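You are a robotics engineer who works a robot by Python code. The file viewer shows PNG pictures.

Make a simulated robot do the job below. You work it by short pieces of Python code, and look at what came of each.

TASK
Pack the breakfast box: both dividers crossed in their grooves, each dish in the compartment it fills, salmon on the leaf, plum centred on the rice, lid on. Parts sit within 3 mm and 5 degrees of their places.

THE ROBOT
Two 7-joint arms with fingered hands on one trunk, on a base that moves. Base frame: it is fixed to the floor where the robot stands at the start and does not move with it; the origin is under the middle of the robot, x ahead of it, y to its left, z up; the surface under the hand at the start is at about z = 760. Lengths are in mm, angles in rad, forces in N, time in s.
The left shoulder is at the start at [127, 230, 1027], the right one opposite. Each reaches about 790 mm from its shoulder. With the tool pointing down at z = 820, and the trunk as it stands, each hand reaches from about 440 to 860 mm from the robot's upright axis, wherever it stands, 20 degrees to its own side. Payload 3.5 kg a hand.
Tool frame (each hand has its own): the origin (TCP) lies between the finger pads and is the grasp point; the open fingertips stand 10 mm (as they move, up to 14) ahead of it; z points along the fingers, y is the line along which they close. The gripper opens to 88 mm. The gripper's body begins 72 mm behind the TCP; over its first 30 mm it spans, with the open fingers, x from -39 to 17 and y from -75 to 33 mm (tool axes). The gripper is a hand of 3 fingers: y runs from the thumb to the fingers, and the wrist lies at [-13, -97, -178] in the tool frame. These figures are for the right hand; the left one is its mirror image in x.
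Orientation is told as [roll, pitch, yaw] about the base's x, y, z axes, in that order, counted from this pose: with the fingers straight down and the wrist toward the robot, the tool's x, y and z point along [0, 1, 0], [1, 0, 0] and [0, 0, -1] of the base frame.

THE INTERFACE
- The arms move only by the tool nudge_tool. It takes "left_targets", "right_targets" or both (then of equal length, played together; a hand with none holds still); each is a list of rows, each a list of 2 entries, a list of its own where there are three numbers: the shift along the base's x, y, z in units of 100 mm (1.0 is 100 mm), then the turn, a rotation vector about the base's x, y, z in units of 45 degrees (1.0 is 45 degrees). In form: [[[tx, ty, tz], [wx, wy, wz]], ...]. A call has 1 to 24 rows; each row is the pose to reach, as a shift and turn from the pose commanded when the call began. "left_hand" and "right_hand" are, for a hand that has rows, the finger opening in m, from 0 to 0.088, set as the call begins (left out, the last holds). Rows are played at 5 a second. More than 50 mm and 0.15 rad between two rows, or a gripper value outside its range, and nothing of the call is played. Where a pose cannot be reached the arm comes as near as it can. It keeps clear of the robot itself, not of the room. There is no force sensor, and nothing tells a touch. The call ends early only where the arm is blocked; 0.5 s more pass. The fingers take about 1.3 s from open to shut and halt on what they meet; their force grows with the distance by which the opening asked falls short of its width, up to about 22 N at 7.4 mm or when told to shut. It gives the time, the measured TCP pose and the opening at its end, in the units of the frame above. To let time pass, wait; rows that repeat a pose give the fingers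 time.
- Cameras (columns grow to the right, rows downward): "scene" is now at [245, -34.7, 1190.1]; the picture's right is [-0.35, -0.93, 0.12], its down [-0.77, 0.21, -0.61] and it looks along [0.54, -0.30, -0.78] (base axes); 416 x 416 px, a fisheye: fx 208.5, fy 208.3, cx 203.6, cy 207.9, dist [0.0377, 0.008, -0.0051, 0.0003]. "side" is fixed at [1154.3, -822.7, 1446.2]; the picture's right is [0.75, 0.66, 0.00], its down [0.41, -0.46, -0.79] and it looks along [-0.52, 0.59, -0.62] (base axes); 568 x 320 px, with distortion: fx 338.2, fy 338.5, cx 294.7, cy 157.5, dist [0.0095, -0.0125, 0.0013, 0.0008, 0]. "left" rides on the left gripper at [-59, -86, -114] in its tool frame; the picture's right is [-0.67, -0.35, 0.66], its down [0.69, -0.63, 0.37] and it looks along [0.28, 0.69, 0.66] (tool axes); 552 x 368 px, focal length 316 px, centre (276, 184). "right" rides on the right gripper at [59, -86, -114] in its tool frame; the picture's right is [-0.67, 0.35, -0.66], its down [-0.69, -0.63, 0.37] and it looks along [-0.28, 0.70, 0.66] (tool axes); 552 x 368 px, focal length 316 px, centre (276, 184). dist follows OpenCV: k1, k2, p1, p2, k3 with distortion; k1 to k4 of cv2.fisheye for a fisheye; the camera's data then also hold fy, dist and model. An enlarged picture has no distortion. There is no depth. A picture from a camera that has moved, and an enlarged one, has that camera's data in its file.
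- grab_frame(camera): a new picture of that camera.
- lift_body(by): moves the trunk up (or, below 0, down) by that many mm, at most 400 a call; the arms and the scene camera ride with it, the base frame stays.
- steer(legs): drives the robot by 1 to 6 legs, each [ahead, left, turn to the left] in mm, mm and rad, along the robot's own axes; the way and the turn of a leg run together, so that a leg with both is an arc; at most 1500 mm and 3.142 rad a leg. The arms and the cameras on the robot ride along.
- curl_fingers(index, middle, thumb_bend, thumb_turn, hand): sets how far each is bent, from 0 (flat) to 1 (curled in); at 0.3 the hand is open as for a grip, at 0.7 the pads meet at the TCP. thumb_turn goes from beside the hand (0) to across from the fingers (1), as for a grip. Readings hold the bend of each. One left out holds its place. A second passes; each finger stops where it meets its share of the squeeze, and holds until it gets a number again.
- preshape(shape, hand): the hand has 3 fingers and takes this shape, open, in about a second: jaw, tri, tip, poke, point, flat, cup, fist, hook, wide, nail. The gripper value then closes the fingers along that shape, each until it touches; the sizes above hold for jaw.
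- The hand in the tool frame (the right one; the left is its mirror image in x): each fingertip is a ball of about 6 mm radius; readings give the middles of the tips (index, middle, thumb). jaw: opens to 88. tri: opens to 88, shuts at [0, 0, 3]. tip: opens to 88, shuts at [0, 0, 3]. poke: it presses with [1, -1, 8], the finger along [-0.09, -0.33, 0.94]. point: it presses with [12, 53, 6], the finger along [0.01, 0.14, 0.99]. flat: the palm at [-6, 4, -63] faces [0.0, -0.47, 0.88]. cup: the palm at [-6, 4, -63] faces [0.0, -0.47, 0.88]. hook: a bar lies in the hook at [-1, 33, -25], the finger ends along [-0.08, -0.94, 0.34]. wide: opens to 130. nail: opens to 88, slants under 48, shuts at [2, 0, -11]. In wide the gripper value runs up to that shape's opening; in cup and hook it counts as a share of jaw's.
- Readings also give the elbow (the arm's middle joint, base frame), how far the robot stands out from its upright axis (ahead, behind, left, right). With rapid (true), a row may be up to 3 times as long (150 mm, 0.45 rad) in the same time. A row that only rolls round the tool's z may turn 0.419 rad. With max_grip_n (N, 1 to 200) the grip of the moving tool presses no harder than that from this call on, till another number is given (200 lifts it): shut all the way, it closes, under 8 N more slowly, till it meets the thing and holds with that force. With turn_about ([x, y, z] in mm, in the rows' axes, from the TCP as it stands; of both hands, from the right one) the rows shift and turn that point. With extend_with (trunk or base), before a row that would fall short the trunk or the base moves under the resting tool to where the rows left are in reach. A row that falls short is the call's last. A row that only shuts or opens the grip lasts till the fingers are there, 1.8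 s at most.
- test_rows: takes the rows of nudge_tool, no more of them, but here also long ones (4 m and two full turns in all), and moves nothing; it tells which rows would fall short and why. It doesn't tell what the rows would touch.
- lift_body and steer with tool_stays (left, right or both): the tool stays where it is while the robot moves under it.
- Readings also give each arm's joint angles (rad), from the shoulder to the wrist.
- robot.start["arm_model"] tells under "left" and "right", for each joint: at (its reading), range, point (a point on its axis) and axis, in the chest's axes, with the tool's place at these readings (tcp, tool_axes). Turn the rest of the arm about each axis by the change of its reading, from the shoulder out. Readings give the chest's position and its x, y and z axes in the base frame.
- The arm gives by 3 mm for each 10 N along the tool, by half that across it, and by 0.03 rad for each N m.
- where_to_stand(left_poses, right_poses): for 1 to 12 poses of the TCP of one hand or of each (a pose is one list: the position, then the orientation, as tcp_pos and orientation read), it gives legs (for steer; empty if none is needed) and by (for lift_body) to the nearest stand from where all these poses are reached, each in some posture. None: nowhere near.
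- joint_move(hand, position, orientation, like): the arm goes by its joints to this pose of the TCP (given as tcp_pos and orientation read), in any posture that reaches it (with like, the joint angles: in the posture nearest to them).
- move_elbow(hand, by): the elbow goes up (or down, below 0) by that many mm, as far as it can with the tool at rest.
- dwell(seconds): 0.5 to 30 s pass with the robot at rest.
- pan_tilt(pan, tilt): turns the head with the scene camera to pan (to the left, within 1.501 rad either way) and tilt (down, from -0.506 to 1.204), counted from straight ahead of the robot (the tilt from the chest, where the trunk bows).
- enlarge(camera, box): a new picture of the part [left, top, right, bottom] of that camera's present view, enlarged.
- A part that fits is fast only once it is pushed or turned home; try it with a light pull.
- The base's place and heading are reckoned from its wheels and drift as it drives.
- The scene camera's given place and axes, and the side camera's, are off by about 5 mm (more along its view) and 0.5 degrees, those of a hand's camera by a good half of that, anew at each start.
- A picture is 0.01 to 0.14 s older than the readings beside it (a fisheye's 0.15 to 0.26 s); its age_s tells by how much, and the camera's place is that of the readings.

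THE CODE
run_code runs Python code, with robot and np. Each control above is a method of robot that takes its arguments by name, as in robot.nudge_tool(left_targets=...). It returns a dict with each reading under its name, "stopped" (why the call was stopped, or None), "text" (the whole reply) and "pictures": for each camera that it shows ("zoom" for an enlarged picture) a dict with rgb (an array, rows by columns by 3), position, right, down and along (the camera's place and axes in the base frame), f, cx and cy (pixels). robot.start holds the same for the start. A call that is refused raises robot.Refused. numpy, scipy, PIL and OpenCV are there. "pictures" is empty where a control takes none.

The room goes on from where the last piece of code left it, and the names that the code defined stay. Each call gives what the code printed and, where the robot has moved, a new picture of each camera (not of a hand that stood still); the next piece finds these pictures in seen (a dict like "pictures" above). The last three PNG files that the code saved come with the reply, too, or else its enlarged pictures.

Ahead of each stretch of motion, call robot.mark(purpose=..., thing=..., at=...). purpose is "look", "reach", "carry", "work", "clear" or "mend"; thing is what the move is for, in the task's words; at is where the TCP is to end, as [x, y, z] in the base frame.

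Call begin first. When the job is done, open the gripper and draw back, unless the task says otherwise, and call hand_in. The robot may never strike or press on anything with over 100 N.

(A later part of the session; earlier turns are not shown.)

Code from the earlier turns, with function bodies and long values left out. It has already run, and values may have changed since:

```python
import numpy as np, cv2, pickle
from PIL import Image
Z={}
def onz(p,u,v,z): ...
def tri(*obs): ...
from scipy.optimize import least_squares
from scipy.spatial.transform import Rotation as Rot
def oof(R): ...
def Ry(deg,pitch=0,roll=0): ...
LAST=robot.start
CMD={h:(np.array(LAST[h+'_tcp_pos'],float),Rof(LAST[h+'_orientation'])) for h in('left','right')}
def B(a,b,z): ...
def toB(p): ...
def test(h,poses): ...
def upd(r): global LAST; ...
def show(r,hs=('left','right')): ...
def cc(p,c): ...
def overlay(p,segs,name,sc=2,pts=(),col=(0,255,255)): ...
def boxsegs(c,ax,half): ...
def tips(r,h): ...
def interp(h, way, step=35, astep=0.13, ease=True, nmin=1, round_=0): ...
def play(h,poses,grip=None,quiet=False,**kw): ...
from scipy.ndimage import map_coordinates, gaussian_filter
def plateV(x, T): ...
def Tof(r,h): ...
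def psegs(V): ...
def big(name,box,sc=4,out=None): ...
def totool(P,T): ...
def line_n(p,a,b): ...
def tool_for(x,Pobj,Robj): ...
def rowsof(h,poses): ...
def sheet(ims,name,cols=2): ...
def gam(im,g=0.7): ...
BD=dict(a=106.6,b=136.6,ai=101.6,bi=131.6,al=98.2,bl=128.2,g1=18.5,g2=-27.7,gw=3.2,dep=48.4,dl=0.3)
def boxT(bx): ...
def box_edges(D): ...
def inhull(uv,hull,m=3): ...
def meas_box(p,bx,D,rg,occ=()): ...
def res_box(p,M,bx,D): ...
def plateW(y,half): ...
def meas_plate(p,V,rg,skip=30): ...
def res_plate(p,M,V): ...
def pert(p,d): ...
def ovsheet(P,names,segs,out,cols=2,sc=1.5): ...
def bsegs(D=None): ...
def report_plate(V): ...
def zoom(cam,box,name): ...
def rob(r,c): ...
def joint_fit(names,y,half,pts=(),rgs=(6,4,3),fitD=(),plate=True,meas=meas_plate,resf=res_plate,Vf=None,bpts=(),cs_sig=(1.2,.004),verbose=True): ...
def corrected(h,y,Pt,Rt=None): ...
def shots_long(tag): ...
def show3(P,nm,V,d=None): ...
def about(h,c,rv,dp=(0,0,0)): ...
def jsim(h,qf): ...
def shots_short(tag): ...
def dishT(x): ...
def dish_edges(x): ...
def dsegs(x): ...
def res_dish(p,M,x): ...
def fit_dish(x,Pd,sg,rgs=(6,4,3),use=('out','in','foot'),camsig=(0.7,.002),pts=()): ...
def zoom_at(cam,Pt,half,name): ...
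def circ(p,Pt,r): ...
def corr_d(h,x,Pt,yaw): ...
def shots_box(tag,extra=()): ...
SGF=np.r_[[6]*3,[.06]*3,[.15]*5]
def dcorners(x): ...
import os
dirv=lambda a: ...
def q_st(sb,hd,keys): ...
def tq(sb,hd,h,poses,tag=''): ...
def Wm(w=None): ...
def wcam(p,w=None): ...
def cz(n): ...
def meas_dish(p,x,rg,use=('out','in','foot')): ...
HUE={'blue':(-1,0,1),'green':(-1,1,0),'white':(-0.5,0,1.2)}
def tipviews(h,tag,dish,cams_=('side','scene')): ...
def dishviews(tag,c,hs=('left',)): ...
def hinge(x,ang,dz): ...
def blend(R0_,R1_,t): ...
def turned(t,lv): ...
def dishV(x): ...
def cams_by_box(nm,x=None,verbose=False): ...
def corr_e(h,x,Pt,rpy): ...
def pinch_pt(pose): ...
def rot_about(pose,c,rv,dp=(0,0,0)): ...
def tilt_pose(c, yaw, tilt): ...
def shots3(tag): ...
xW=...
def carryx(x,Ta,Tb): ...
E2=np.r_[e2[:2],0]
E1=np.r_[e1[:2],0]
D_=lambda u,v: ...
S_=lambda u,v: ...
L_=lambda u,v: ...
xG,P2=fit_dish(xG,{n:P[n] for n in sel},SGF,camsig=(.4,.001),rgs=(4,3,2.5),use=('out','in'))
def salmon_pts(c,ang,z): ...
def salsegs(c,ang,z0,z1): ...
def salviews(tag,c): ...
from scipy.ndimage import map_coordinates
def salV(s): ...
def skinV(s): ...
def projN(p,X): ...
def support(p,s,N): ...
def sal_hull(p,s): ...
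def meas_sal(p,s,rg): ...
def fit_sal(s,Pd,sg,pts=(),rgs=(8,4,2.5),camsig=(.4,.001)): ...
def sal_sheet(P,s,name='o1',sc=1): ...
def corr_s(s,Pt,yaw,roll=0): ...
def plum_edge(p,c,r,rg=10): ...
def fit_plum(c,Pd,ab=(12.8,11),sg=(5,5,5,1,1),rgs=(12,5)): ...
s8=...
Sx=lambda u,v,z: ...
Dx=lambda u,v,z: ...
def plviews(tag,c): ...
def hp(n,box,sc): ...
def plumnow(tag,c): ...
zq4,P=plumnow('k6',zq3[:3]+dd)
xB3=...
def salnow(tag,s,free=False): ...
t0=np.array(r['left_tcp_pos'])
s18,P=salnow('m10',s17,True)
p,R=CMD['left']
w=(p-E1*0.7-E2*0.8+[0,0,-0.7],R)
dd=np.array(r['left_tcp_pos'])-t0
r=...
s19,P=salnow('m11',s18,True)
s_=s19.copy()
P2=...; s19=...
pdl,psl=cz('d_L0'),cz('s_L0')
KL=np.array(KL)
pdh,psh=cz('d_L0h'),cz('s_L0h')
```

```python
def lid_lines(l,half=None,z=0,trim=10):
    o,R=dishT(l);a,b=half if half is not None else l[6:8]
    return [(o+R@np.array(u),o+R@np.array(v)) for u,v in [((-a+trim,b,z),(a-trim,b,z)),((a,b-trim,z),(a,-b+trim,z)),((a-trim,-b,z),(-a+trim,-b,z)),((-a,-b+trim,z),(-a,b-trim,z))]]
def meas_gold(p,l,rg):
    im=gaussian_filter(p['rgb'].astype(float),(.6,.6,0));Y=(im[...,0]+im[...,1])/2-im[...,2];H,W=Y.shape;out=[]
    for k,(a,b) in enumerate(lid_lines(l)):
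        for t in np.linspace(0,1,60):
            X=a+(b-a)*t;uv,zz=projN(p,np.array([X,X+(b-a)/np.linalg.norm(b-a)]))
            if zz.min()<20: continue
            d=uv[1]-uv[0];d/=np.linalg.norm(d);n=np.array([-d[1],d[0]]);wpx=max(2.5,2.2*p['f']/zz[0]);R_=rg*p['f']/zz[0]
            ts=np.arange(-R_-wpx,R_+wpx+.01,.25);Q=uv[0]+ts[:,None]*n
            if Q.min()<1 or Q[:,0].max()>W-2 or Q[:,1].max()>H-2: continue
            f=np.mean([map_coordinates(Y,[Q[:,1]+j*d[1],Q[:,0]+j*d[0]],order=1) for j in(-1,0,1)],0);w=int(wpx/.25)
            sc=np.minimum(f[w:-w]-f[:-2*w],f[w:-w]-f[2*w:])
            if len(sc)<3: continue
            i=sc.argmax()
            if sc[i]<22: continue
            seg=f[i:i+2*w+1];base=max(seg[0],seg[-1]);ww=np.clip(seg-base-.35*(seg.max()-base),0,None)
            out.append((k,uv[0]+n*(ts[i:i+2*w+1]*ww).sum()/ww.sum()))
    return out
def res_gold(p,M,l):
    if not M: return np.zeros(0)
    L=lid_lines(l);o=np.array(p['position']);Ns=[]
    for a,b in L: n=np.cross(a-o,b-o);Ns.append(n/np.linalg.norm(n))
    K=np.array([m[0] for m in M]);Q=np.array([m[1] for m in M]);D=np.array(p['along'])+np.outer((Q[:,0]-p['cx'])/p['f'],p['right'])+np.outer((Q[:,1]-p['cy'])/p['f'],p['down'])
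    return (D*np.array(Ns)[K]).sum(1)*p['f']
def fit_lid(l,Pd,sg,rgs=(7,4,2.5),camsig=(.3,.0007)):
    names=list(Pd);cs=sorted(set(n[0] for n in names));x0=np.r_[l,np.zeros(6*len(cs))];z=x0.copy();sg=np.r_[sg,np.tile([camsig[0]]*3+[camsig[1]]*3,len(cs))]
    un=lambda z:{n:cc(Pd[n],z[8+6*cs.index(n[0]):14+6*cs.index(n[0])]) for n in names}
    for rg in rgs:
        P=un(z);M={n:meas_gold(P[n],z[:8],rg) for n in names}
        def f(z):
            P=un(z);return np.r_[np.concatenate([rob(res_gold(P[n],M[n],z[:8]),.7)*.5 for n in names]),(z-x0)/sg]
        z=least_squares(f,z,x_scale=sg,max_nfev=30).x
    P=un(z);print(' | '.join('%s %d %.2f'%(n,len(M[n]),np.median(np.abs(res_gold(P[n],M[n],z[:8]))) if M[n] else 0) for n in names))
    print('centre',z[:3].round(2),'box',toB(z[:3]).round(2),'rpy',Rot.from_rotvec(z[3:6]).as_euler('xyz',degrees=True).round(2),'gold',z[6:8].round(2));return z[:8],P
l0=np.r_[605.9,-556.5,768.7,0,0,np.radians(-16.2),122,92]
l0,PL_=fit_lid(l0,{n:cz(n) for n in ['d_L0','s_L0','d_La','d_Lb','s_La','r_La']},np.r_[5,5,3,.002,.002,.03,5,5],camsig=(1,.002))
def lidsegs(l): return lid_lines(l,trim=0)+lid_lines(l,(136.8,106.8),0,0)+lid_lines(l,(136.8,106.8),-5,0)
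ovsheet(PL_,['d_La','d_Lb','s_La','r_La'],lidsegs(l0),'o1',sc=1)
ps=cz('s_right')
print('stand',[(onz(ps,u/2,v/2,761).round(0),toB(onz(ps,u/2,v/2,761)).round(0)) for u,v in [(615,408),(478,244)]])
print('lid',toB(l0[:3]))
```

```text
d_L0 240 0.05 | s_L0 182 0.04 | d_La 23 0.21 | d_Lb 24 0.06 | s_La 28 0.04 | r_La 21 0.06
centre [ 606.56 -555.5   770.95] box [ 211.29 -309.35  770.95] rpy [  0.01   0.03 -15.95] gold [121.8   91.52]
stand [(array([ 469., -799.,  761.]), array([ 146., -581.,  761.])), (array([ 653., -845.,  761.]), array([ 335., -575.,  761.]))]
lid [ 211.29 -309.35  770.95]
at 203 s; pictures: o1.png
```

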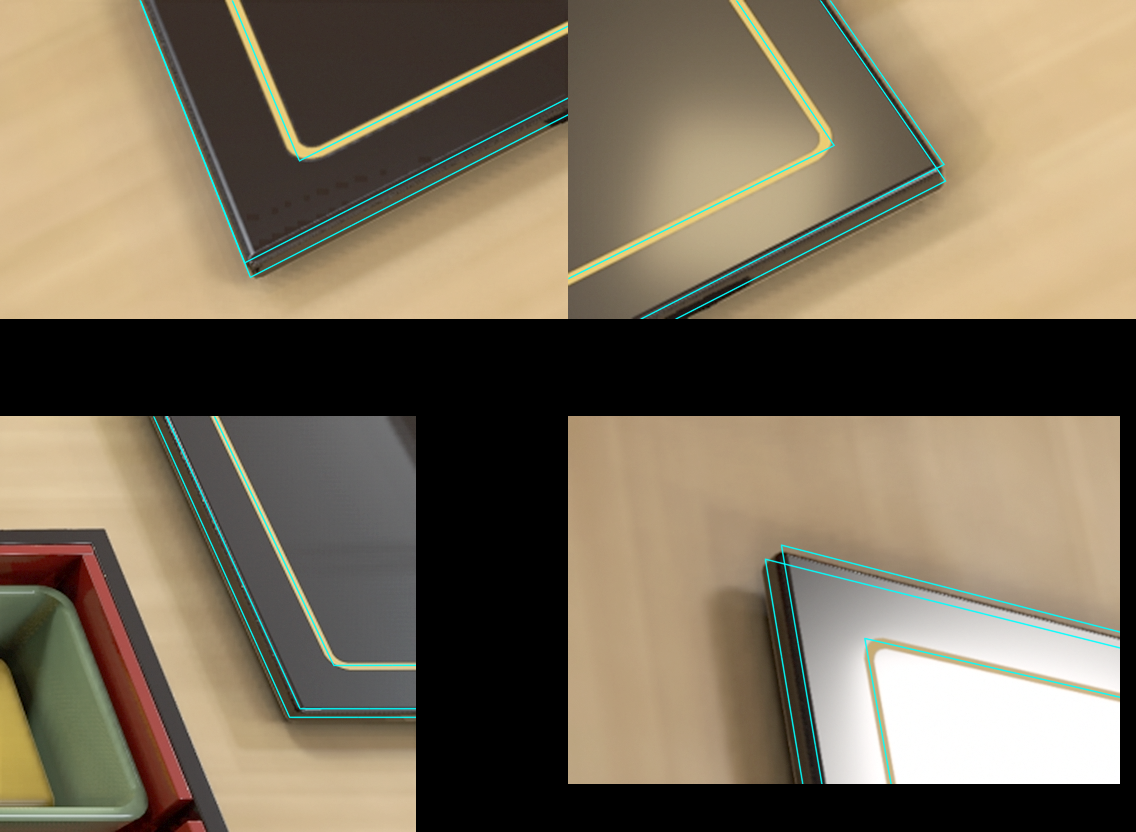

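```python
pl=Z['l_m11'] if 'l_m11' in Z else None
Tl=Tof(LAST,'left')
def cam_at(pl,T0,T1):
    D=T1[1]@T0[1].T;q=dict(pl);q['position']=T1[0]+D@(np.array(pl['position'])-T0[0])
    for k in('right','down','along'): q[k]=D@np.array(pl[k])
    return q
for a,b,z,yaw in [(100,270,890,-103),(60,280,880,-95),(40,290,870,-85),(0,290,860,-80)]:
    q=cam_at(pl,Tl,(B(a,b,z),Ry(yaw)));print((a,b,z,yaw),[projN(q,B(u,v,816))[0][0].round(0).tolist() for u,v in[(107,137),(-107,137),(107,-137),(-107,-137)]])
HC=np.array([606.8,-556.8,779.5]);Rl=Ry(-106)
pr,Rr=CMD['right'];print(pr,np.degrees(oof(Rr)),LAST['right_elbow'])
hov=(HC+[0,0,38]-E1*(-2),Rl)
wayR=[(np.array([450,-570,915.]),Ry(-20)),(np.array([580,-562,860.]),Ry(-88)),hov]
posesR=interp('right',wayR,step=40,astep=.14,round_=40);print(len(posesR))
r=test('right',posesR+[(HC+[0,0,5],Rl)])
```

```text
(100, 270, 890, -103) [[286.0, 152.0], [495.0, -53.0], [225.0, 44.0], [330.0, -86.0]]
(60, 280, 880, -95) [[260.0, 152.0], [480.0, -34.0], [227.0, 27.0], [342.0, -105.0]]
(40, 290, 870, -85) [[255.0, 129.0], [502.0, -44.0], [245.0, -11.0], [382.0, -154.0]]
(0, 290, 860, -80) [[229.0, 131.0], [458.0, -17.0], [239.0, -18.0], [378.0, -159.0]]
[ 332.3 -559.7  930.2] [ 0.29  0.   32.31] [15.9, -463.9, 1077.6]
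19
every row is in reach
right fingertips at the last pose, as now bent (base frame): [[608.0, -574.0, 782.0], [594.0, -570.0, 781.0], [612.0, -541.0, 783.0]]
at 203 s; pictures: scene, side
```

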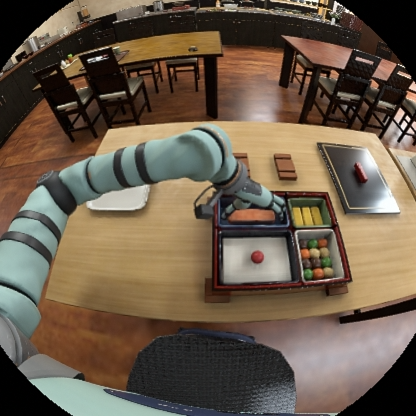

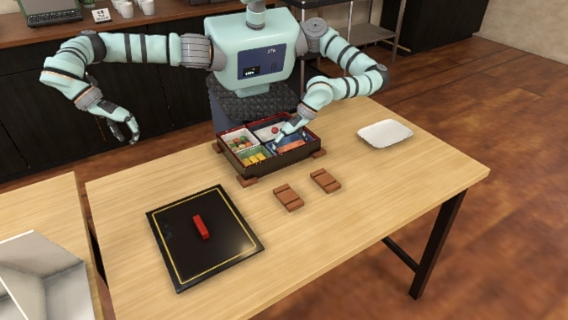

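```python
for a,b,z,yaw in [(60,250,930,-115),(60,260,920,-120),(40,250,930,-110),(100,250,920,-125),(80,240,900,-125)]:
    q=cam_at(pl,Tl,(B(a,b,z),Ry(yaw)));print((a,b,z,yaw),[projN(q,B(u,v,816))[0][0].round(0).tolist() for u,v in[(107,137),(-107,137),(107,-137),(-107,-137)]])
r=test('right',[wayR[0],wayR[1],hov,(HC+[0,0,5],Rl),(HC+[0,0,75],Rl),((HC+B(0,0,779.5))/2+[0,0,95],Ry(-61)),(B(0,0,865),Ry(-16)),(B(0,0,835),Ry(-16))])
p,R=CMD['left'];parkL=(B(70,255,915),Ry(-120))
r=test('left',[(p+[0,0,50],R),parkL])
```

```text
(60, 250, 930, -115) [[278.0, 230.0], [425.0, 50.0], [202.0, 126.0], [282.0, 13.0]]
(60, 260, 920, -120) [[263.0, 232.0], [392.0, 49.0], [185.0, 139.0], [258.0, 26.0]]
(40, 250, 930, -110) [[270.0, 234.0], [428.0, 64.0], [207.0, 119.0], [292.0, 7.0]]
(100, 250, 920, -125) [[286.0, 214.0], [405.0, 21.0], [189.0, 139.0], [258.0, 23.0]]
(80, 240, 900, -125) [[267.0, 230.0], [394.0, 24.0], [174.0, 145.0], [245.0, 25.0]]
every row is in reach
right fingertips at the last pose, as now bent (base frame): [[505.0, -200.0, 832.0], [502.0, -214.0, 831.0], [472.0, -196.0, 833.0]]
every row is in reach
left fingertips at the last pose, as now bent (base frame): [[591.0, -22.0, 921.0], [604.0, -28.0, 920.0], [656.0, 81.0, 922.0]]
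at 203 s; pictures: scene, side
```

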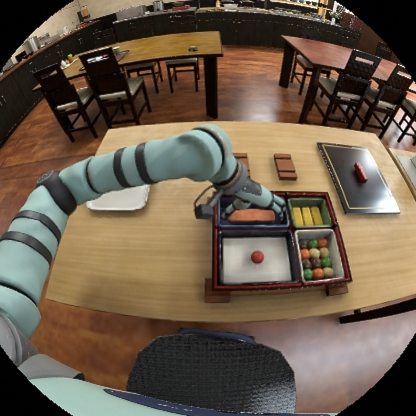

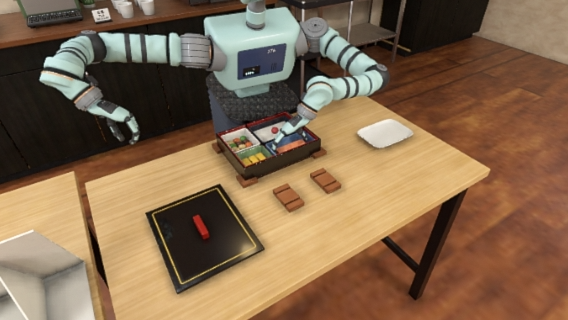

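```python
p,R=CMD['left'];parkL=(B(70,258,930),Ry(-108))
pl1=[(p+[0,0,z],R) for z in (3,10,22,38,55)]
sv=CMD['left'];CMD['left']=pl1[-1]
pl2=interp('left',[(p+E2*35+[0,0,92],R),parkL],step=28,round_=40);CMD['left']=sv
posesL=pl1+pl2
posesR2=posesR+[posesR[-1]]*2
n=len(posesR2);posesL=posesL+[posesL[-1]]*(n-len(posesL));print(len(pl1+pl2),n)
robot.mark(purpose='reach',thing='lid',at=(HC+[0,0,5]).tolist())
r=robot.nudge_tool(left_targets=rowsof('left',posesL),right_targets=rowsof('right',posesR2),right_hand=0.044);upd(r)
CMD['left']=posesL[-1];CMD['right']=posesR2[-1];show(r,('left','right'))
def hviews(tag,c):
    zoom_at('side',c,18,'d_'+tag);zoom_at('scene',c,14,'s_'+tag);zoom_at('right',c,110,'r_'+tag);return ['d_'+tag,'s_'+tag,'r_'+tag]
nms=hviews('H1',HC+[0,0,15]);ims=[]
hb=boxsegs(HC,np.array([E1,E2,[0,0,1]]),(35,8,9.5)) if 0 else []
for n in nms:
    p_=cz(n);p_['rgb']=gam(p_['rgb'],.75);overlay(p_,sum([circ(p_,t,6) for t in tips(LAST,'right')],[]),'tmp',sc=1);ims.append(np.array(Image.open('tmp.png')))
os.remove('tmp.png');sheet(ims,'o3');print(tips(LAST,'right').round(1))
```

```text
15 21
t 207.6 stopped None
left [626.9, 31.7, 932.3] [-0.29, 0.11, -108.06] open 110.4 q [1.42, 1.36, -0.66, 2.03, 2.48, -1.53, -0.01] tips [[-4.6, 61.5, -4.6], [9.6, 61.2, -3.7], [0.6, -61.4, -5.4]]
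right [609.4, -558.4, 818.5] [-0.29, 0.23, -106.11] open 42.7 q [2.02, 1.02, -1.95, 1.14, 1.98, -1.76, 2.54] tips [[4.8, 28.2, 4.0], [-9.6, 28.2, 4.6], [0.3, -27.9, 1.8]]
chest [196.1, 31.9, 1010.5] base [131.7, 58.8, -0.395]
[[ 606.2 -586.8  814.4]
 [ 592.3 -582.8  813.8]
 [ 617.4 -531.7  816.8]]
at 208 s; pictures: scene, right, left, side, o3.png
```

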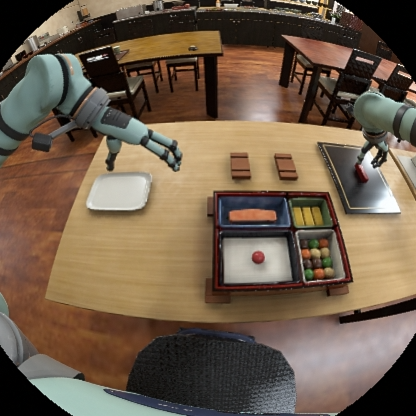

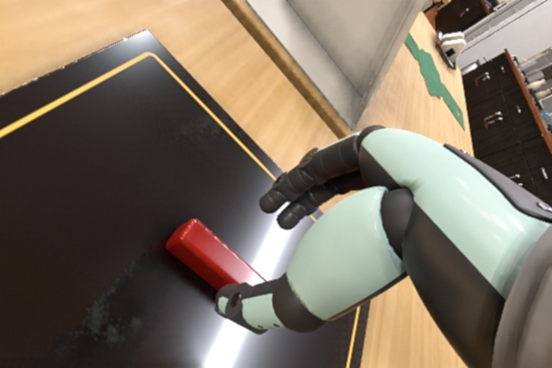

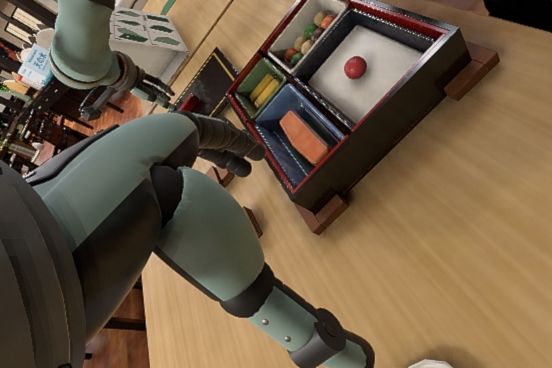

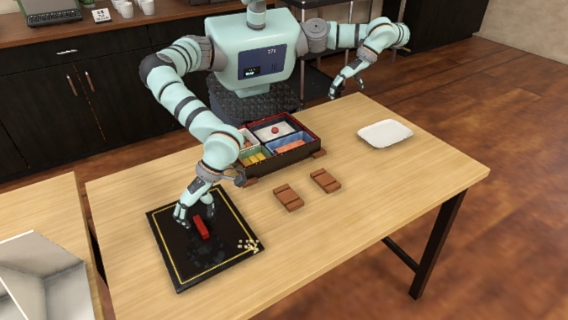

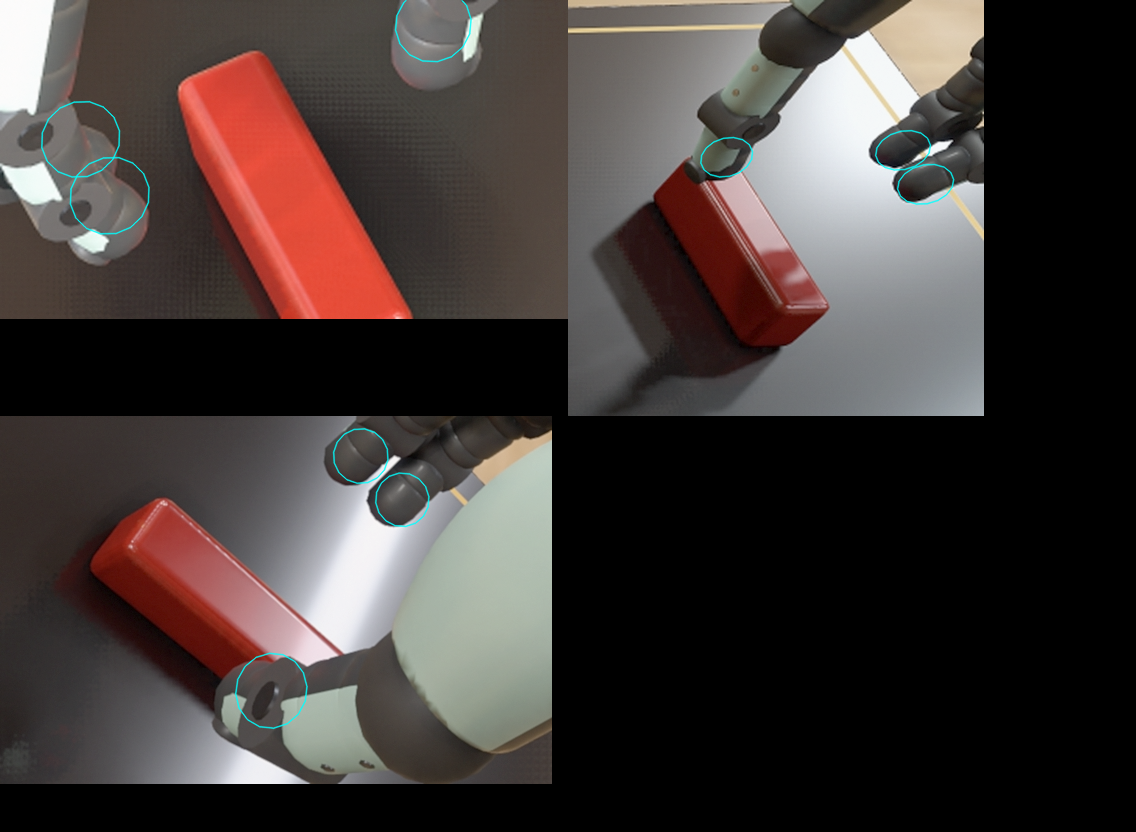

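```python
tp=tips(LAST,'right');pd2,ps2,pr2=[cz(n) for n in nms]
for nme,i,o in [('index',0,[(pd2,110,217),(ps2,328,151),(pr2,396,84)]),('middle',1,[(pd2,82,160),(ps2,350,184),(pr2,352,43)]),('thumb',2,[(pd2,434,50),(ps2,152,161)])]:
    q,e=tri(*o);print(nme,q.round(1),e,(q-tp[i]).round(1))
for o in [[(pd2,183,88),(ps2,259,306),(pr2,165,86)],[(pd2,255,56),(ps2,214,308),(pr2,131,129)]]:
    q,e=tri(*o);print('handle near top corner',q.round(1),e,((q-HC)@E1).round(1),((q-HC)@E2).round(1))
zoom('scene',[200,180,355,305],'s_all');zoom('left',[215,0,480,215],'l_all');zoom('scene',[205,175,295,245],'s_nB');zoom('scene',[205,215,305,300],'s_nRi');zoom('scene',[280,185,345,240],'s_nG');zoom('scene',[285,220,355,290],'s_nW');zoom('side',[250,112,322,160],'d_nc');zoom_at('scene',zq4[:3],12,'s_np');zoom_at('side',zq4[:3],12,'d_np');zoom_at('side',s8[:3],24,'d_ns');zoom('side',[232,105,325,180],'d_nall')
P=cams_by_box(['s_all','s_nB','s_nRi','s_nG','s_nW','d_nc','s_np','d_np','d_ns','d_nall'],None)
sF,P2=fit_sal(s19,{n:P[n] for n in ['s_nB','d_ns','d_nc']},np.r_[3,3,.3,.002,.002,.04,.5,.1,.1,.1,.1,2,.5],(),rgs=(5,3,2.5),camsig=(.2,.0005))
zF,E=fit_plum(zq4[:3],{n:P[n] for n in ['s_np','d_np']},ab=(12.7,11.1),sg=(5,5,5,.3,.3))
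SGL=np.array(SGF).copy();SGL[3:5]=.003
for hue,x,sel in [('blue',xB3,['s_nB','d_nc','d_ns','s_all']),('green',xG,['s_nG','s_all']),('white',xW,['s_nW','s_all','d_nc'])]:
    DISHHUE=HUE[hue];sg=SGL.copy();x=x.copy();x[2]=807.7;sg[2]=.3;x[3:5]=0;fit_dish(x,{n:P[n] for n in sel},sg,camsig=(.2,.0005),rgs=(4,3,2.5),use=('out','in'))
Image.fromarray(gam(Z['s_all']['rgb'],.8)).resize((1040,1040),Image.LANCZOS).save('o1.png');im=gam(Z['l_all']['rgb'],.7);Image.fromarray(im).resize((im.shape[1]*2,im.shape[0]*2),Image.LANCZOS).save('o2.png')
```

```text
index [ 602.6 -583.6  813.7] [6.6, 3.7, 7.8] [-3.6  3.2 -0.6]
middle [ 598.7 -587.5  810.4] [4.9, 3.0, 6.1] [ 6.4 -4.7 -3.5]
thumb [ 619.  -533.4  813.4] [0.0, 0.0] [ 1.6 -1.8 -3.4]
handle near top corner [ 597.7 -568.8  783.9] [23.5, 19.9, 34.5] -5.4 -14.1
handle near top corner [ 601.3 -556.3  783.5] [23.9, 20.0, 34.8] -5.4 -1.0
s_nB 70 0.35 | d_ns 28 0.39 | d_nc 19 0.30
centre [ 557.6 -167.5  785.9] box [ 57.9  50.4 785.9] rpy [ 0.  -0.  74.4] dims [51.7 11.4 17.7  9.   3.6 46.   6.7]
{'s_np': (27, 0.06), 'd_np': (27, 0.14)} [ 463.8 -141.5  800.4   12.7   11.1] [-39.4  49.7 800.4]
s_nB 245 0.26 | d_nc 206 0.27 | d_ns 166 0.32 | s_all 229 0.18
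centre [ 559.44 -168.75  807.8 ] box [ 60.02  49.69 807.8 ] rpy [  -0.12    0.01 -106.38] dims [75.28 37.36  3.85  3.8  41.  ]
s_nG 174 0.34 | s_all 174 0.26
centre [ 520.88 -292.07  807.66] box [ 56.72 -79.48 807.66] rpy [ 0.04  0.   74.13] dims [47.22 37.24  3.55  3.67 41.09]
s_nW 220 0.56 | s_all 219 0.36 | d_nc 93 0.24
centre [ 425.9  -264.77  807.78] box [-42.1  -79.24 807.78] rpy [ -0.02  -0.   -15.88] dims [54.91 46.94  3.34  4.02 40.83]
at 208 s; pictures: o1.png, o2.png
```

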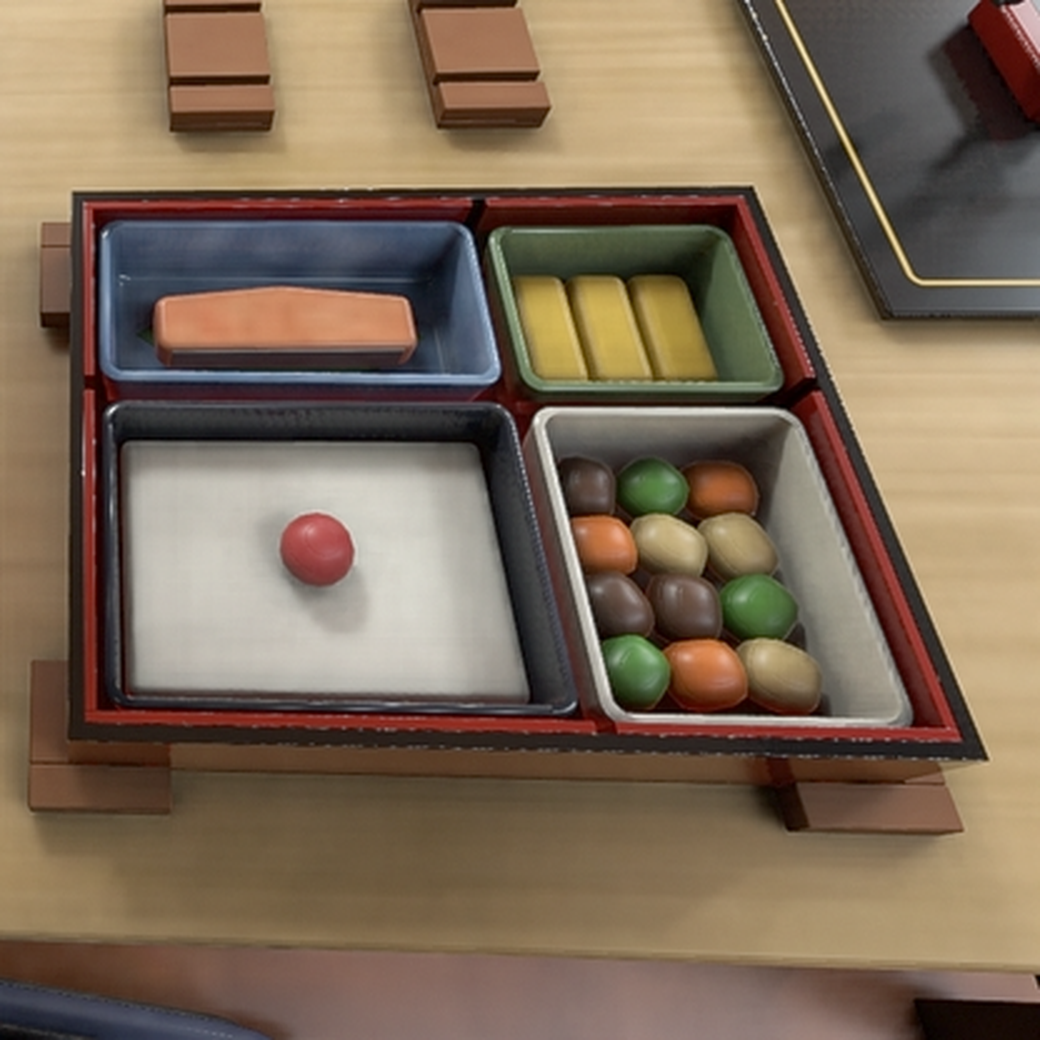

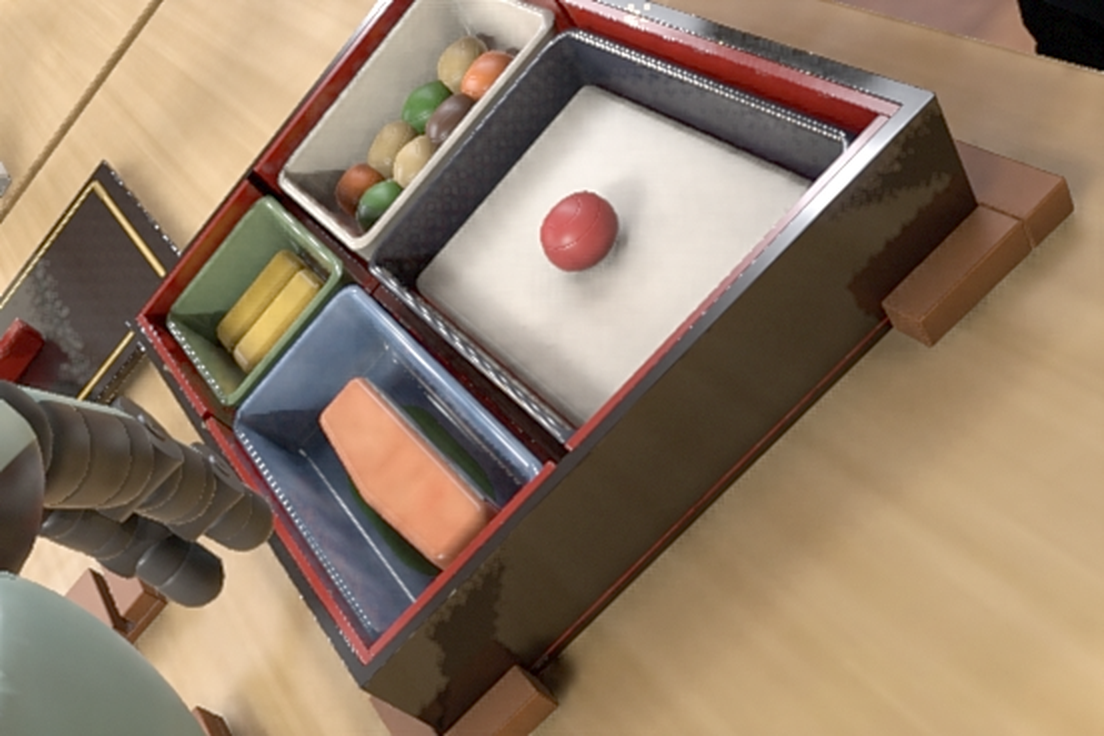

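```python
zoom('left',[235,45,300,120],'l_nG')
DISHHUE=HUE['green']
def gfit(names,sel,zs=.5):
    P=cams_by_box(names,None)
    sg=np.array(SGF).copy();sg[3:5]=.002;x=xG.copy();x[2]=807.7;sg[2]=zs;x[3:5]=0;sg[6:9]=.4
    return fit_dish(x,{n:P[n] for n in sel},sg,camsig=(.15,.0004),rgs=(4,3,2.5),use=('out','in'))
h1=[n for n in Z if '_h1' in n and n[0]!='l']
x1,Pa=gfit(h1,['s_h1G','s_h1F','d_h1b','d_h1W','d_h1c'])
j1=[n for n in Z if '_j1' in n and n[0] in 'sd']
x2,Pb=gfit(j1,['s_j1F','d_j1W','d_j1c','d_j1'])
m1=[n for n in Z if n.split('_')[1].rstrip('RWNLFBcRips')=='m1' and n[0] in 'sd'];print(m1)
x3,Pc=gfit(m1,['s_m1F','d_m1W','d_m1c','d_m1'])
x4,Pd_=gfit(['s_all','s_nB','s_nRi','s_nG','s_nW','d_nc','d_nall','l_all','l_nG'],['s_nG','s_all','d_nc','d_nall','l_all','l_nG'])
ovsheet(Pd_,['s_nG','l_nG'],dsegs(x4)+bsegs(),'o1',sc=1.6);print(BD)
```

```text
s_h1G 174 0.38 | s_h1F 174 0.11 | d_h1b 152 0.50 | d_h1W 107 0.34 | d_h1c 81 0.28
centre [ 520.74 -291.74  808.02] box [ 56.5  -79.19 808.02] rpy [-0.05 -0.01 74.27] dims [47.21 37.05  3.67  3.67 41.09]
s_j1F 174 0.10 | d_j1W 107 0.31 | d_j1c 82 0.22 | d_j1 150 0.59
centre [ 520.59 -291.82  808.  ] box [ 56.38 -79.31 808.  ] rpy [-0.06 -0.01 74.22] dims [47.3  37.08  3.79  3.67 41.09]
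['s_m1R', 'd_m1W', 'd_m1', 's_m1N', 's_m1L', 's_m1F', 's_m1B', 'd_m1c', 's_m1Ri', 's_m1p', 'd_m1p', 'd_m1s']
s_m1F 174 0.09 | d_m1W 107 0.30 | d_m1c 81 0.22 | d_m1 144 0.54
centre [ 520.57 -291.89  807.94] box [ 56.38 -79.38 807.94] rpy [-0.05 -0.01 74.27] dims [47.3  37.09  3.79  3.67 41.09]
s_nG 174 0.27 | s_all 174 0.19 | d_nc 73 0.17 | d_nall 145 0.64 | l_all 164 0.46 | l_nG 138 0.67
centre [ 520.71 -291.83  808.  ] box [ 56.49 -79.29 808.  ] rpy [-0.02  0.02 74.17] dims [47.28 37.33  3.78  3.67 41.09]
{'a': 107.1, 'b': 137.0, 'ai': 101.5, 'bi': 131.5, 'al': 98.1, 'bl': 128.1, 'g1': 18.0, 'g2': -28.0, 'gw': 3.1, 'dep': 48.4, 'dl': 0.1}
at 208 s; pictures: o1.png
```

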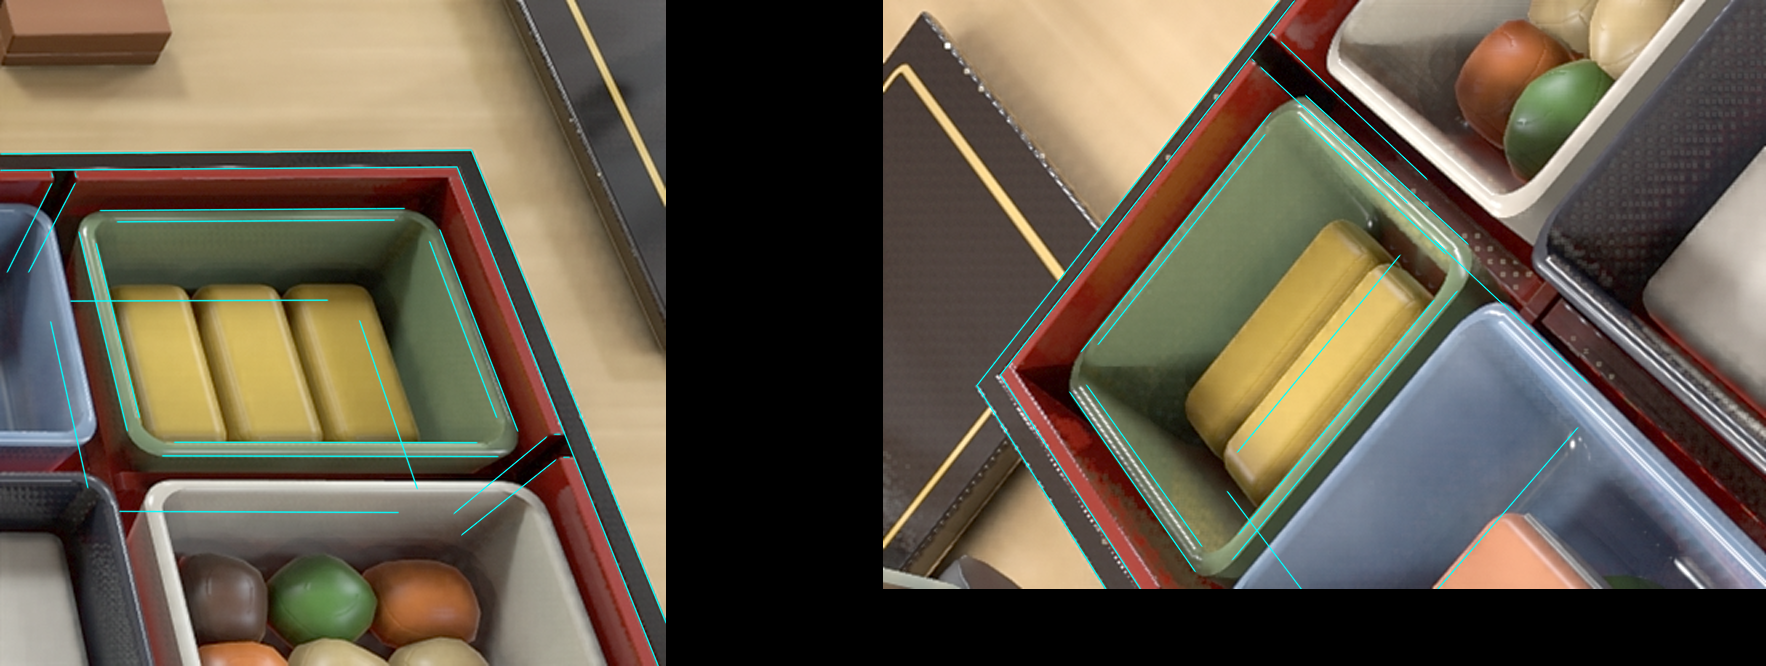

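```python
q,e=tri((Pd_['s_nG'],365/1.6,288/1.6),(Pd_['l_nG'],(1192-883)/1.6,400/1.6));print('egg top',toB(q).round(1),e)
p,R=CMD['right'];Rg=Ry(-106)
G0=B(70,-73,809.5)
way=[(p+E2*40+[0,0,32],R),(G0+[0,0,42]-E2*25,Rg),(G0+[0,0,20],Rg)]
poses=interp('right',way,step=36,round_=30)
r=test('right',poses+[(G0,Rg),(G0+E1*12,Rg)]);print([toB(q[0]).round(0).tolist() for q in poses])
```

```text
egg top [  79.5 -113.2  789.3] [0.6, 0.6]
every row is in reach
right fingertips at the last pose, as now bent (base frame): [[545.0, -321.0, 806.0], [531.0, -317.0, 806.0], [555.0, -266.0, 808.0]]
[[214.0, -296.0, 829.0], [208.0, -268.0, 846.0], [189.0, -240.0, 850.0], [167.0, -214.0, 850.0], [145.0, -188.0, 850.0], [124.0, -162.0, 851.0], [102.0, -137.0, 851.0], [81.0, -110.0, 850.0], [70.0, -82.0, 837.0], [70.0, -73.0, 830.0]]
at 208 s; pictures: scene, side
```

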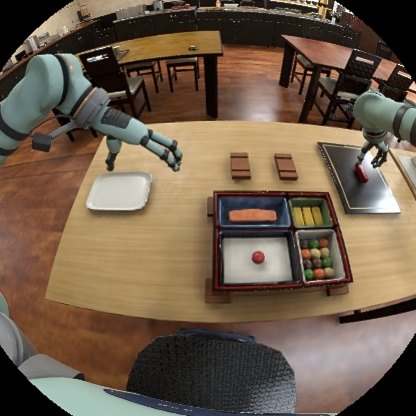

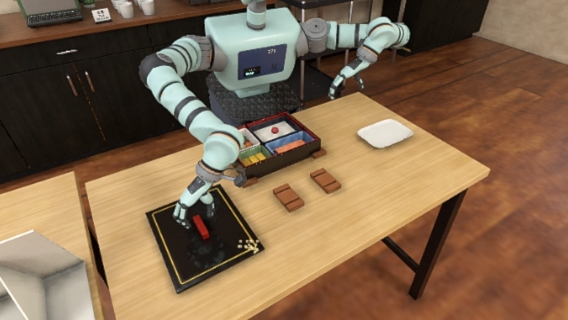

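```python
G0=B(70,-73,808.5)
robot.mark(purpose='mend',thing='green egg dish',at=(G0+E1*9).tolist())
poses=interp('right',[(p+E2*40+[0,0,32],R),(G0+[0,0,44]-E2*25,Rg),(G0+[0,0,22],Rg)],step=36,round_=30)
r=play('right',poses+[(G0+[0,0,10],Rg),(G0+[0,0,2],Rg),(G0,Rg),(G0,Rg),(G0,Rg)],0.002)
print([toB(t).round(1) for t in tips(LAST,'right')])
def gviews(tag):
    c=B(85,-79,803);zoom_at('side',c,20,'d_'+tag);zoom_at('scene',c,20,'s_'+tag);zoom_at('right',c,110,'r_'+tag);zoom('left',[225,45,300,120],'l_'+tag);return [k+'_'+tag for k in 'dsrl']
nms=gviews('G1');ims=[]
for n in nms:
    p_=cz(n);p_['rgb']=gam(p_['rgb'],.7);overlay(p_,sum([circ(p_,t,6) for t in tips(LAST,'right')],[]),'tmp',sc=1);ims.append(np.array(Image.open('tmp.png')))
os.remove('tmp.png');sheet(ims,'o3')
```

```text
t 211.8 stopped None
right [537.3, -289.3, 808.1] [-0.29, 0.11, -106.11] open 0.2 q [2.67, 0.47, -2.56, 1.89, 2.44, -1.26, 3.03] tips [[4.6, -3.7, 1.2], [-7.4, 1.4, 3.2], [-0.5, 0.6, -0.3]]
chest [195.9, 33.9, 1009.5] base [131.7, 58.8, -0.395]
[array([ 76.4, -68.6, 806.9]), array([ 64.3, -73.7, 804.9]), array([ 71.3, -72.9, 808.4])]
at 212 s; pictures: scene, right, side, o3.png
```

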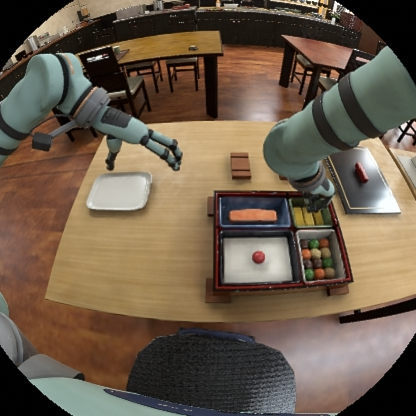

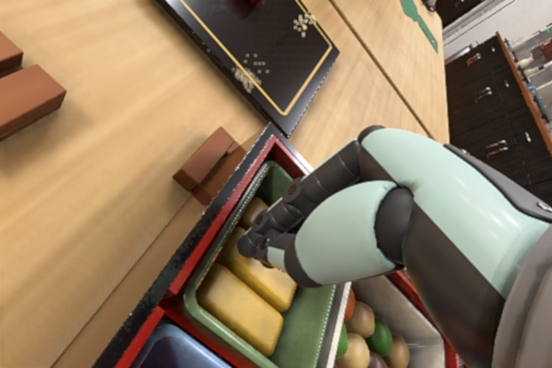

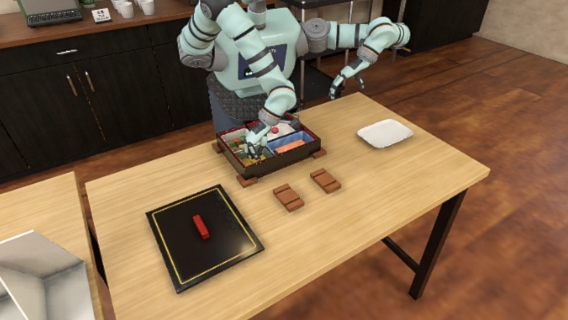

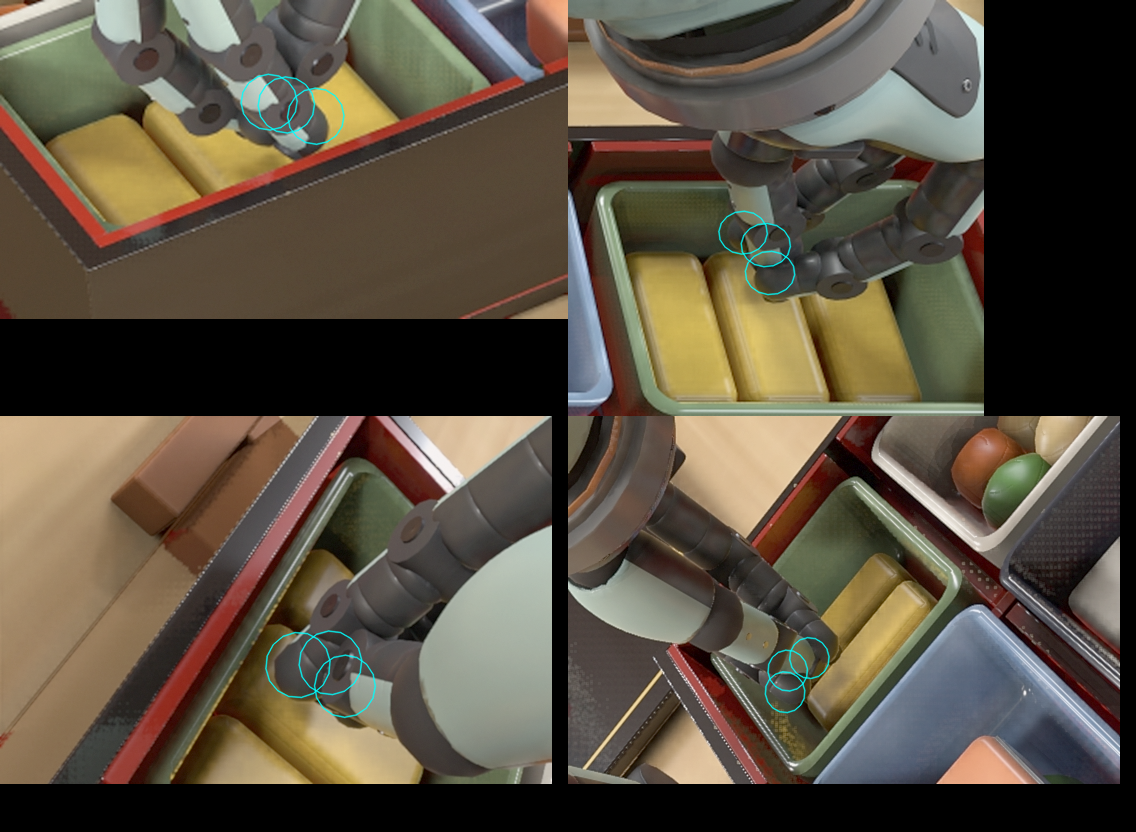

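```python
def gfit2(tag,x):
    nms=gviews(tag);zoom('side',[220,110,300,170],'d_%sb'%tag);zoom('left',[215,0,480,215],'l_%sb'%tag);zoom('scene',[200,180,355,305],'s_%sb'%tag)
    al=[n for n in nms if n[0]!='r']+[k+'_%sb'%tag for k in 'dls']
    P=cams_by_box(al,None);sg=np.array(SGF).copy();sg[2]=.3;sg[3:5]=.01;sg[6:9]=.1
    return fit_dish(x,{n:P[n] for n in al if n!='d_'+tag or 1},sg,camsig=(.15,.0004),rgs=(8,5,3,2.5),use=('out','in'))
DISHHUE=HUE['green'];xg5,Pg=gfit2('G1',x4)
pr_=cz('r_G1');_,Pr=fit_dish(xg5,{'r':pr_},np.full(11,1e-3),camsig=(2,.006),rgs=(14,8,4),use=('out','in'))
for o in [[(Pg['d_G1'],301,129),(Pg['s_G1'],180,234)],[(Pg['d_G1'],301,129),(Pr['r'],305,250)],[(Pg['d_G1'],283,113),(Pr['r'],335,192)],[(Pg['d_G1'],250,58),(Pr['r'],411,116)]]:
    q,e=tri(*o);print(toB(q).round(1),e)
```

```text
d_G1 86 0.50 | s_G1 93 0.53 | l_G1 130 0.82 | d_G1b 135 0.34 | l_G1b 149 0.47 | s_G1b 139 0.20
centre [ 520.54 -291.82  808.17] box [ 56.32 -79.32 808.17] rpy [-1.02  0.27 74.47] dims [47.28 37.28  3.82  3.67 41.09]
r 59 0.61
centre [ 520.54 -291.82  808.17] box [ 56.32 -79.32 808.17] rpy [-1.02  0.27 74.46] dims [47.28 37.28  3.82  3.67 41.09]
[ 77.1 -72.5 805.4] [0.0, 0.0]
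[ 72.5 -71.6 803.5] [1.8, 1.8]
[ 77.8 -78.1 814.4] [2.0, 2.0]
[ 81.1 -85.9 834.6] [2.0, 2.0]
at 212 s; pictures: 1246_zoom.png, 1247_zoom.png, 1248_zoom.png
```

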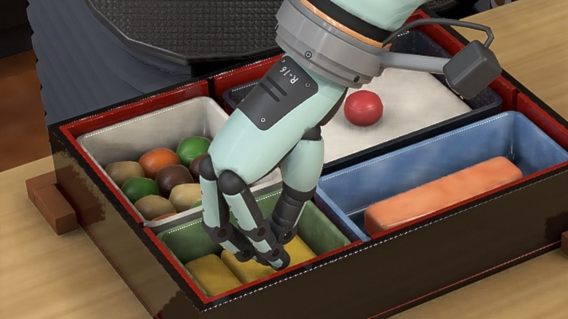

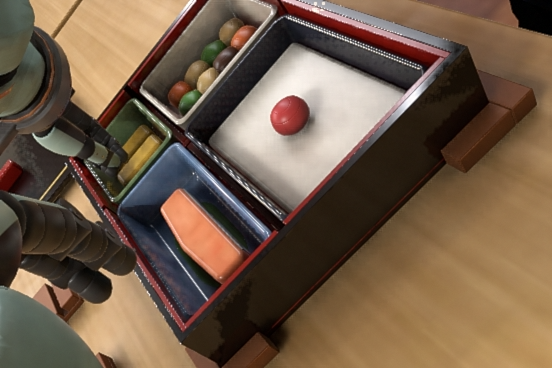

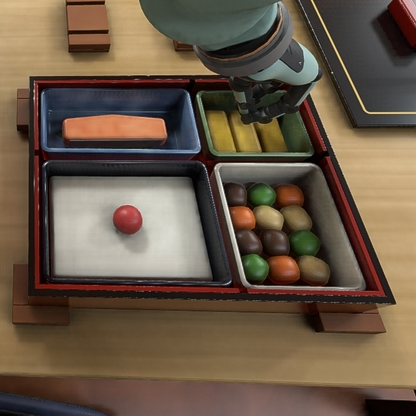

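```python
p,R=CMD['right'];d_=-E2*3+[0,0,-3]
r=play('right',[(p+d_+E1*3,R),(p+d_+E1*6.5,R),(p+d_+E1*9,R)]+[(p+d_+E1*9,R)]*3)
print([toB(t).round(1) for t in tips(LAST,'right')])
xg6,Pg=gfit2('G2',xg5+np.r_[E1*1.5,np.zeros(8)])
ovsheet(Pg,['d_G2','s_G2','l_G2'],dsegs(xg6),'o1',sc=1)
```

```text
t 213.5 stopped None
right [543.3, -295.5, 805.3] [-0.29, 0.11, -106.11] open 0.2 q [2.65, 0.48, -2.56, 1.85, 2.44, -1.26, 3.01] tips [[4.3, -4.1, 1.3], [-10.7, 2.0, 2.6], [-2.2, 4.9, -1.1]]
chest [195.9, 33.9, 1009.5] base [131.7, 58.8, -0.395]
[array([ 83.5, -72.5, 804. ]), array([ 68.5, -78.6, 802.7]), array([ 77. , -81.5, 806.4])]
d_G2 57 0.42 | s_G2 125 0.36 | l_G2 139 0.60 | d_G2b 122 0.66 | l_G2b 145 0.52 | s_G2b 141 0.18
centre [ 523.22 -292.35  808.04] box [ 59.05 -79.1  808.04] rpy [-0.08  0.22 74.17] dims [47.29 37.3   3.83  3.67 41.09]
at 214 s; pictures: scene, right, side, o1.png
```

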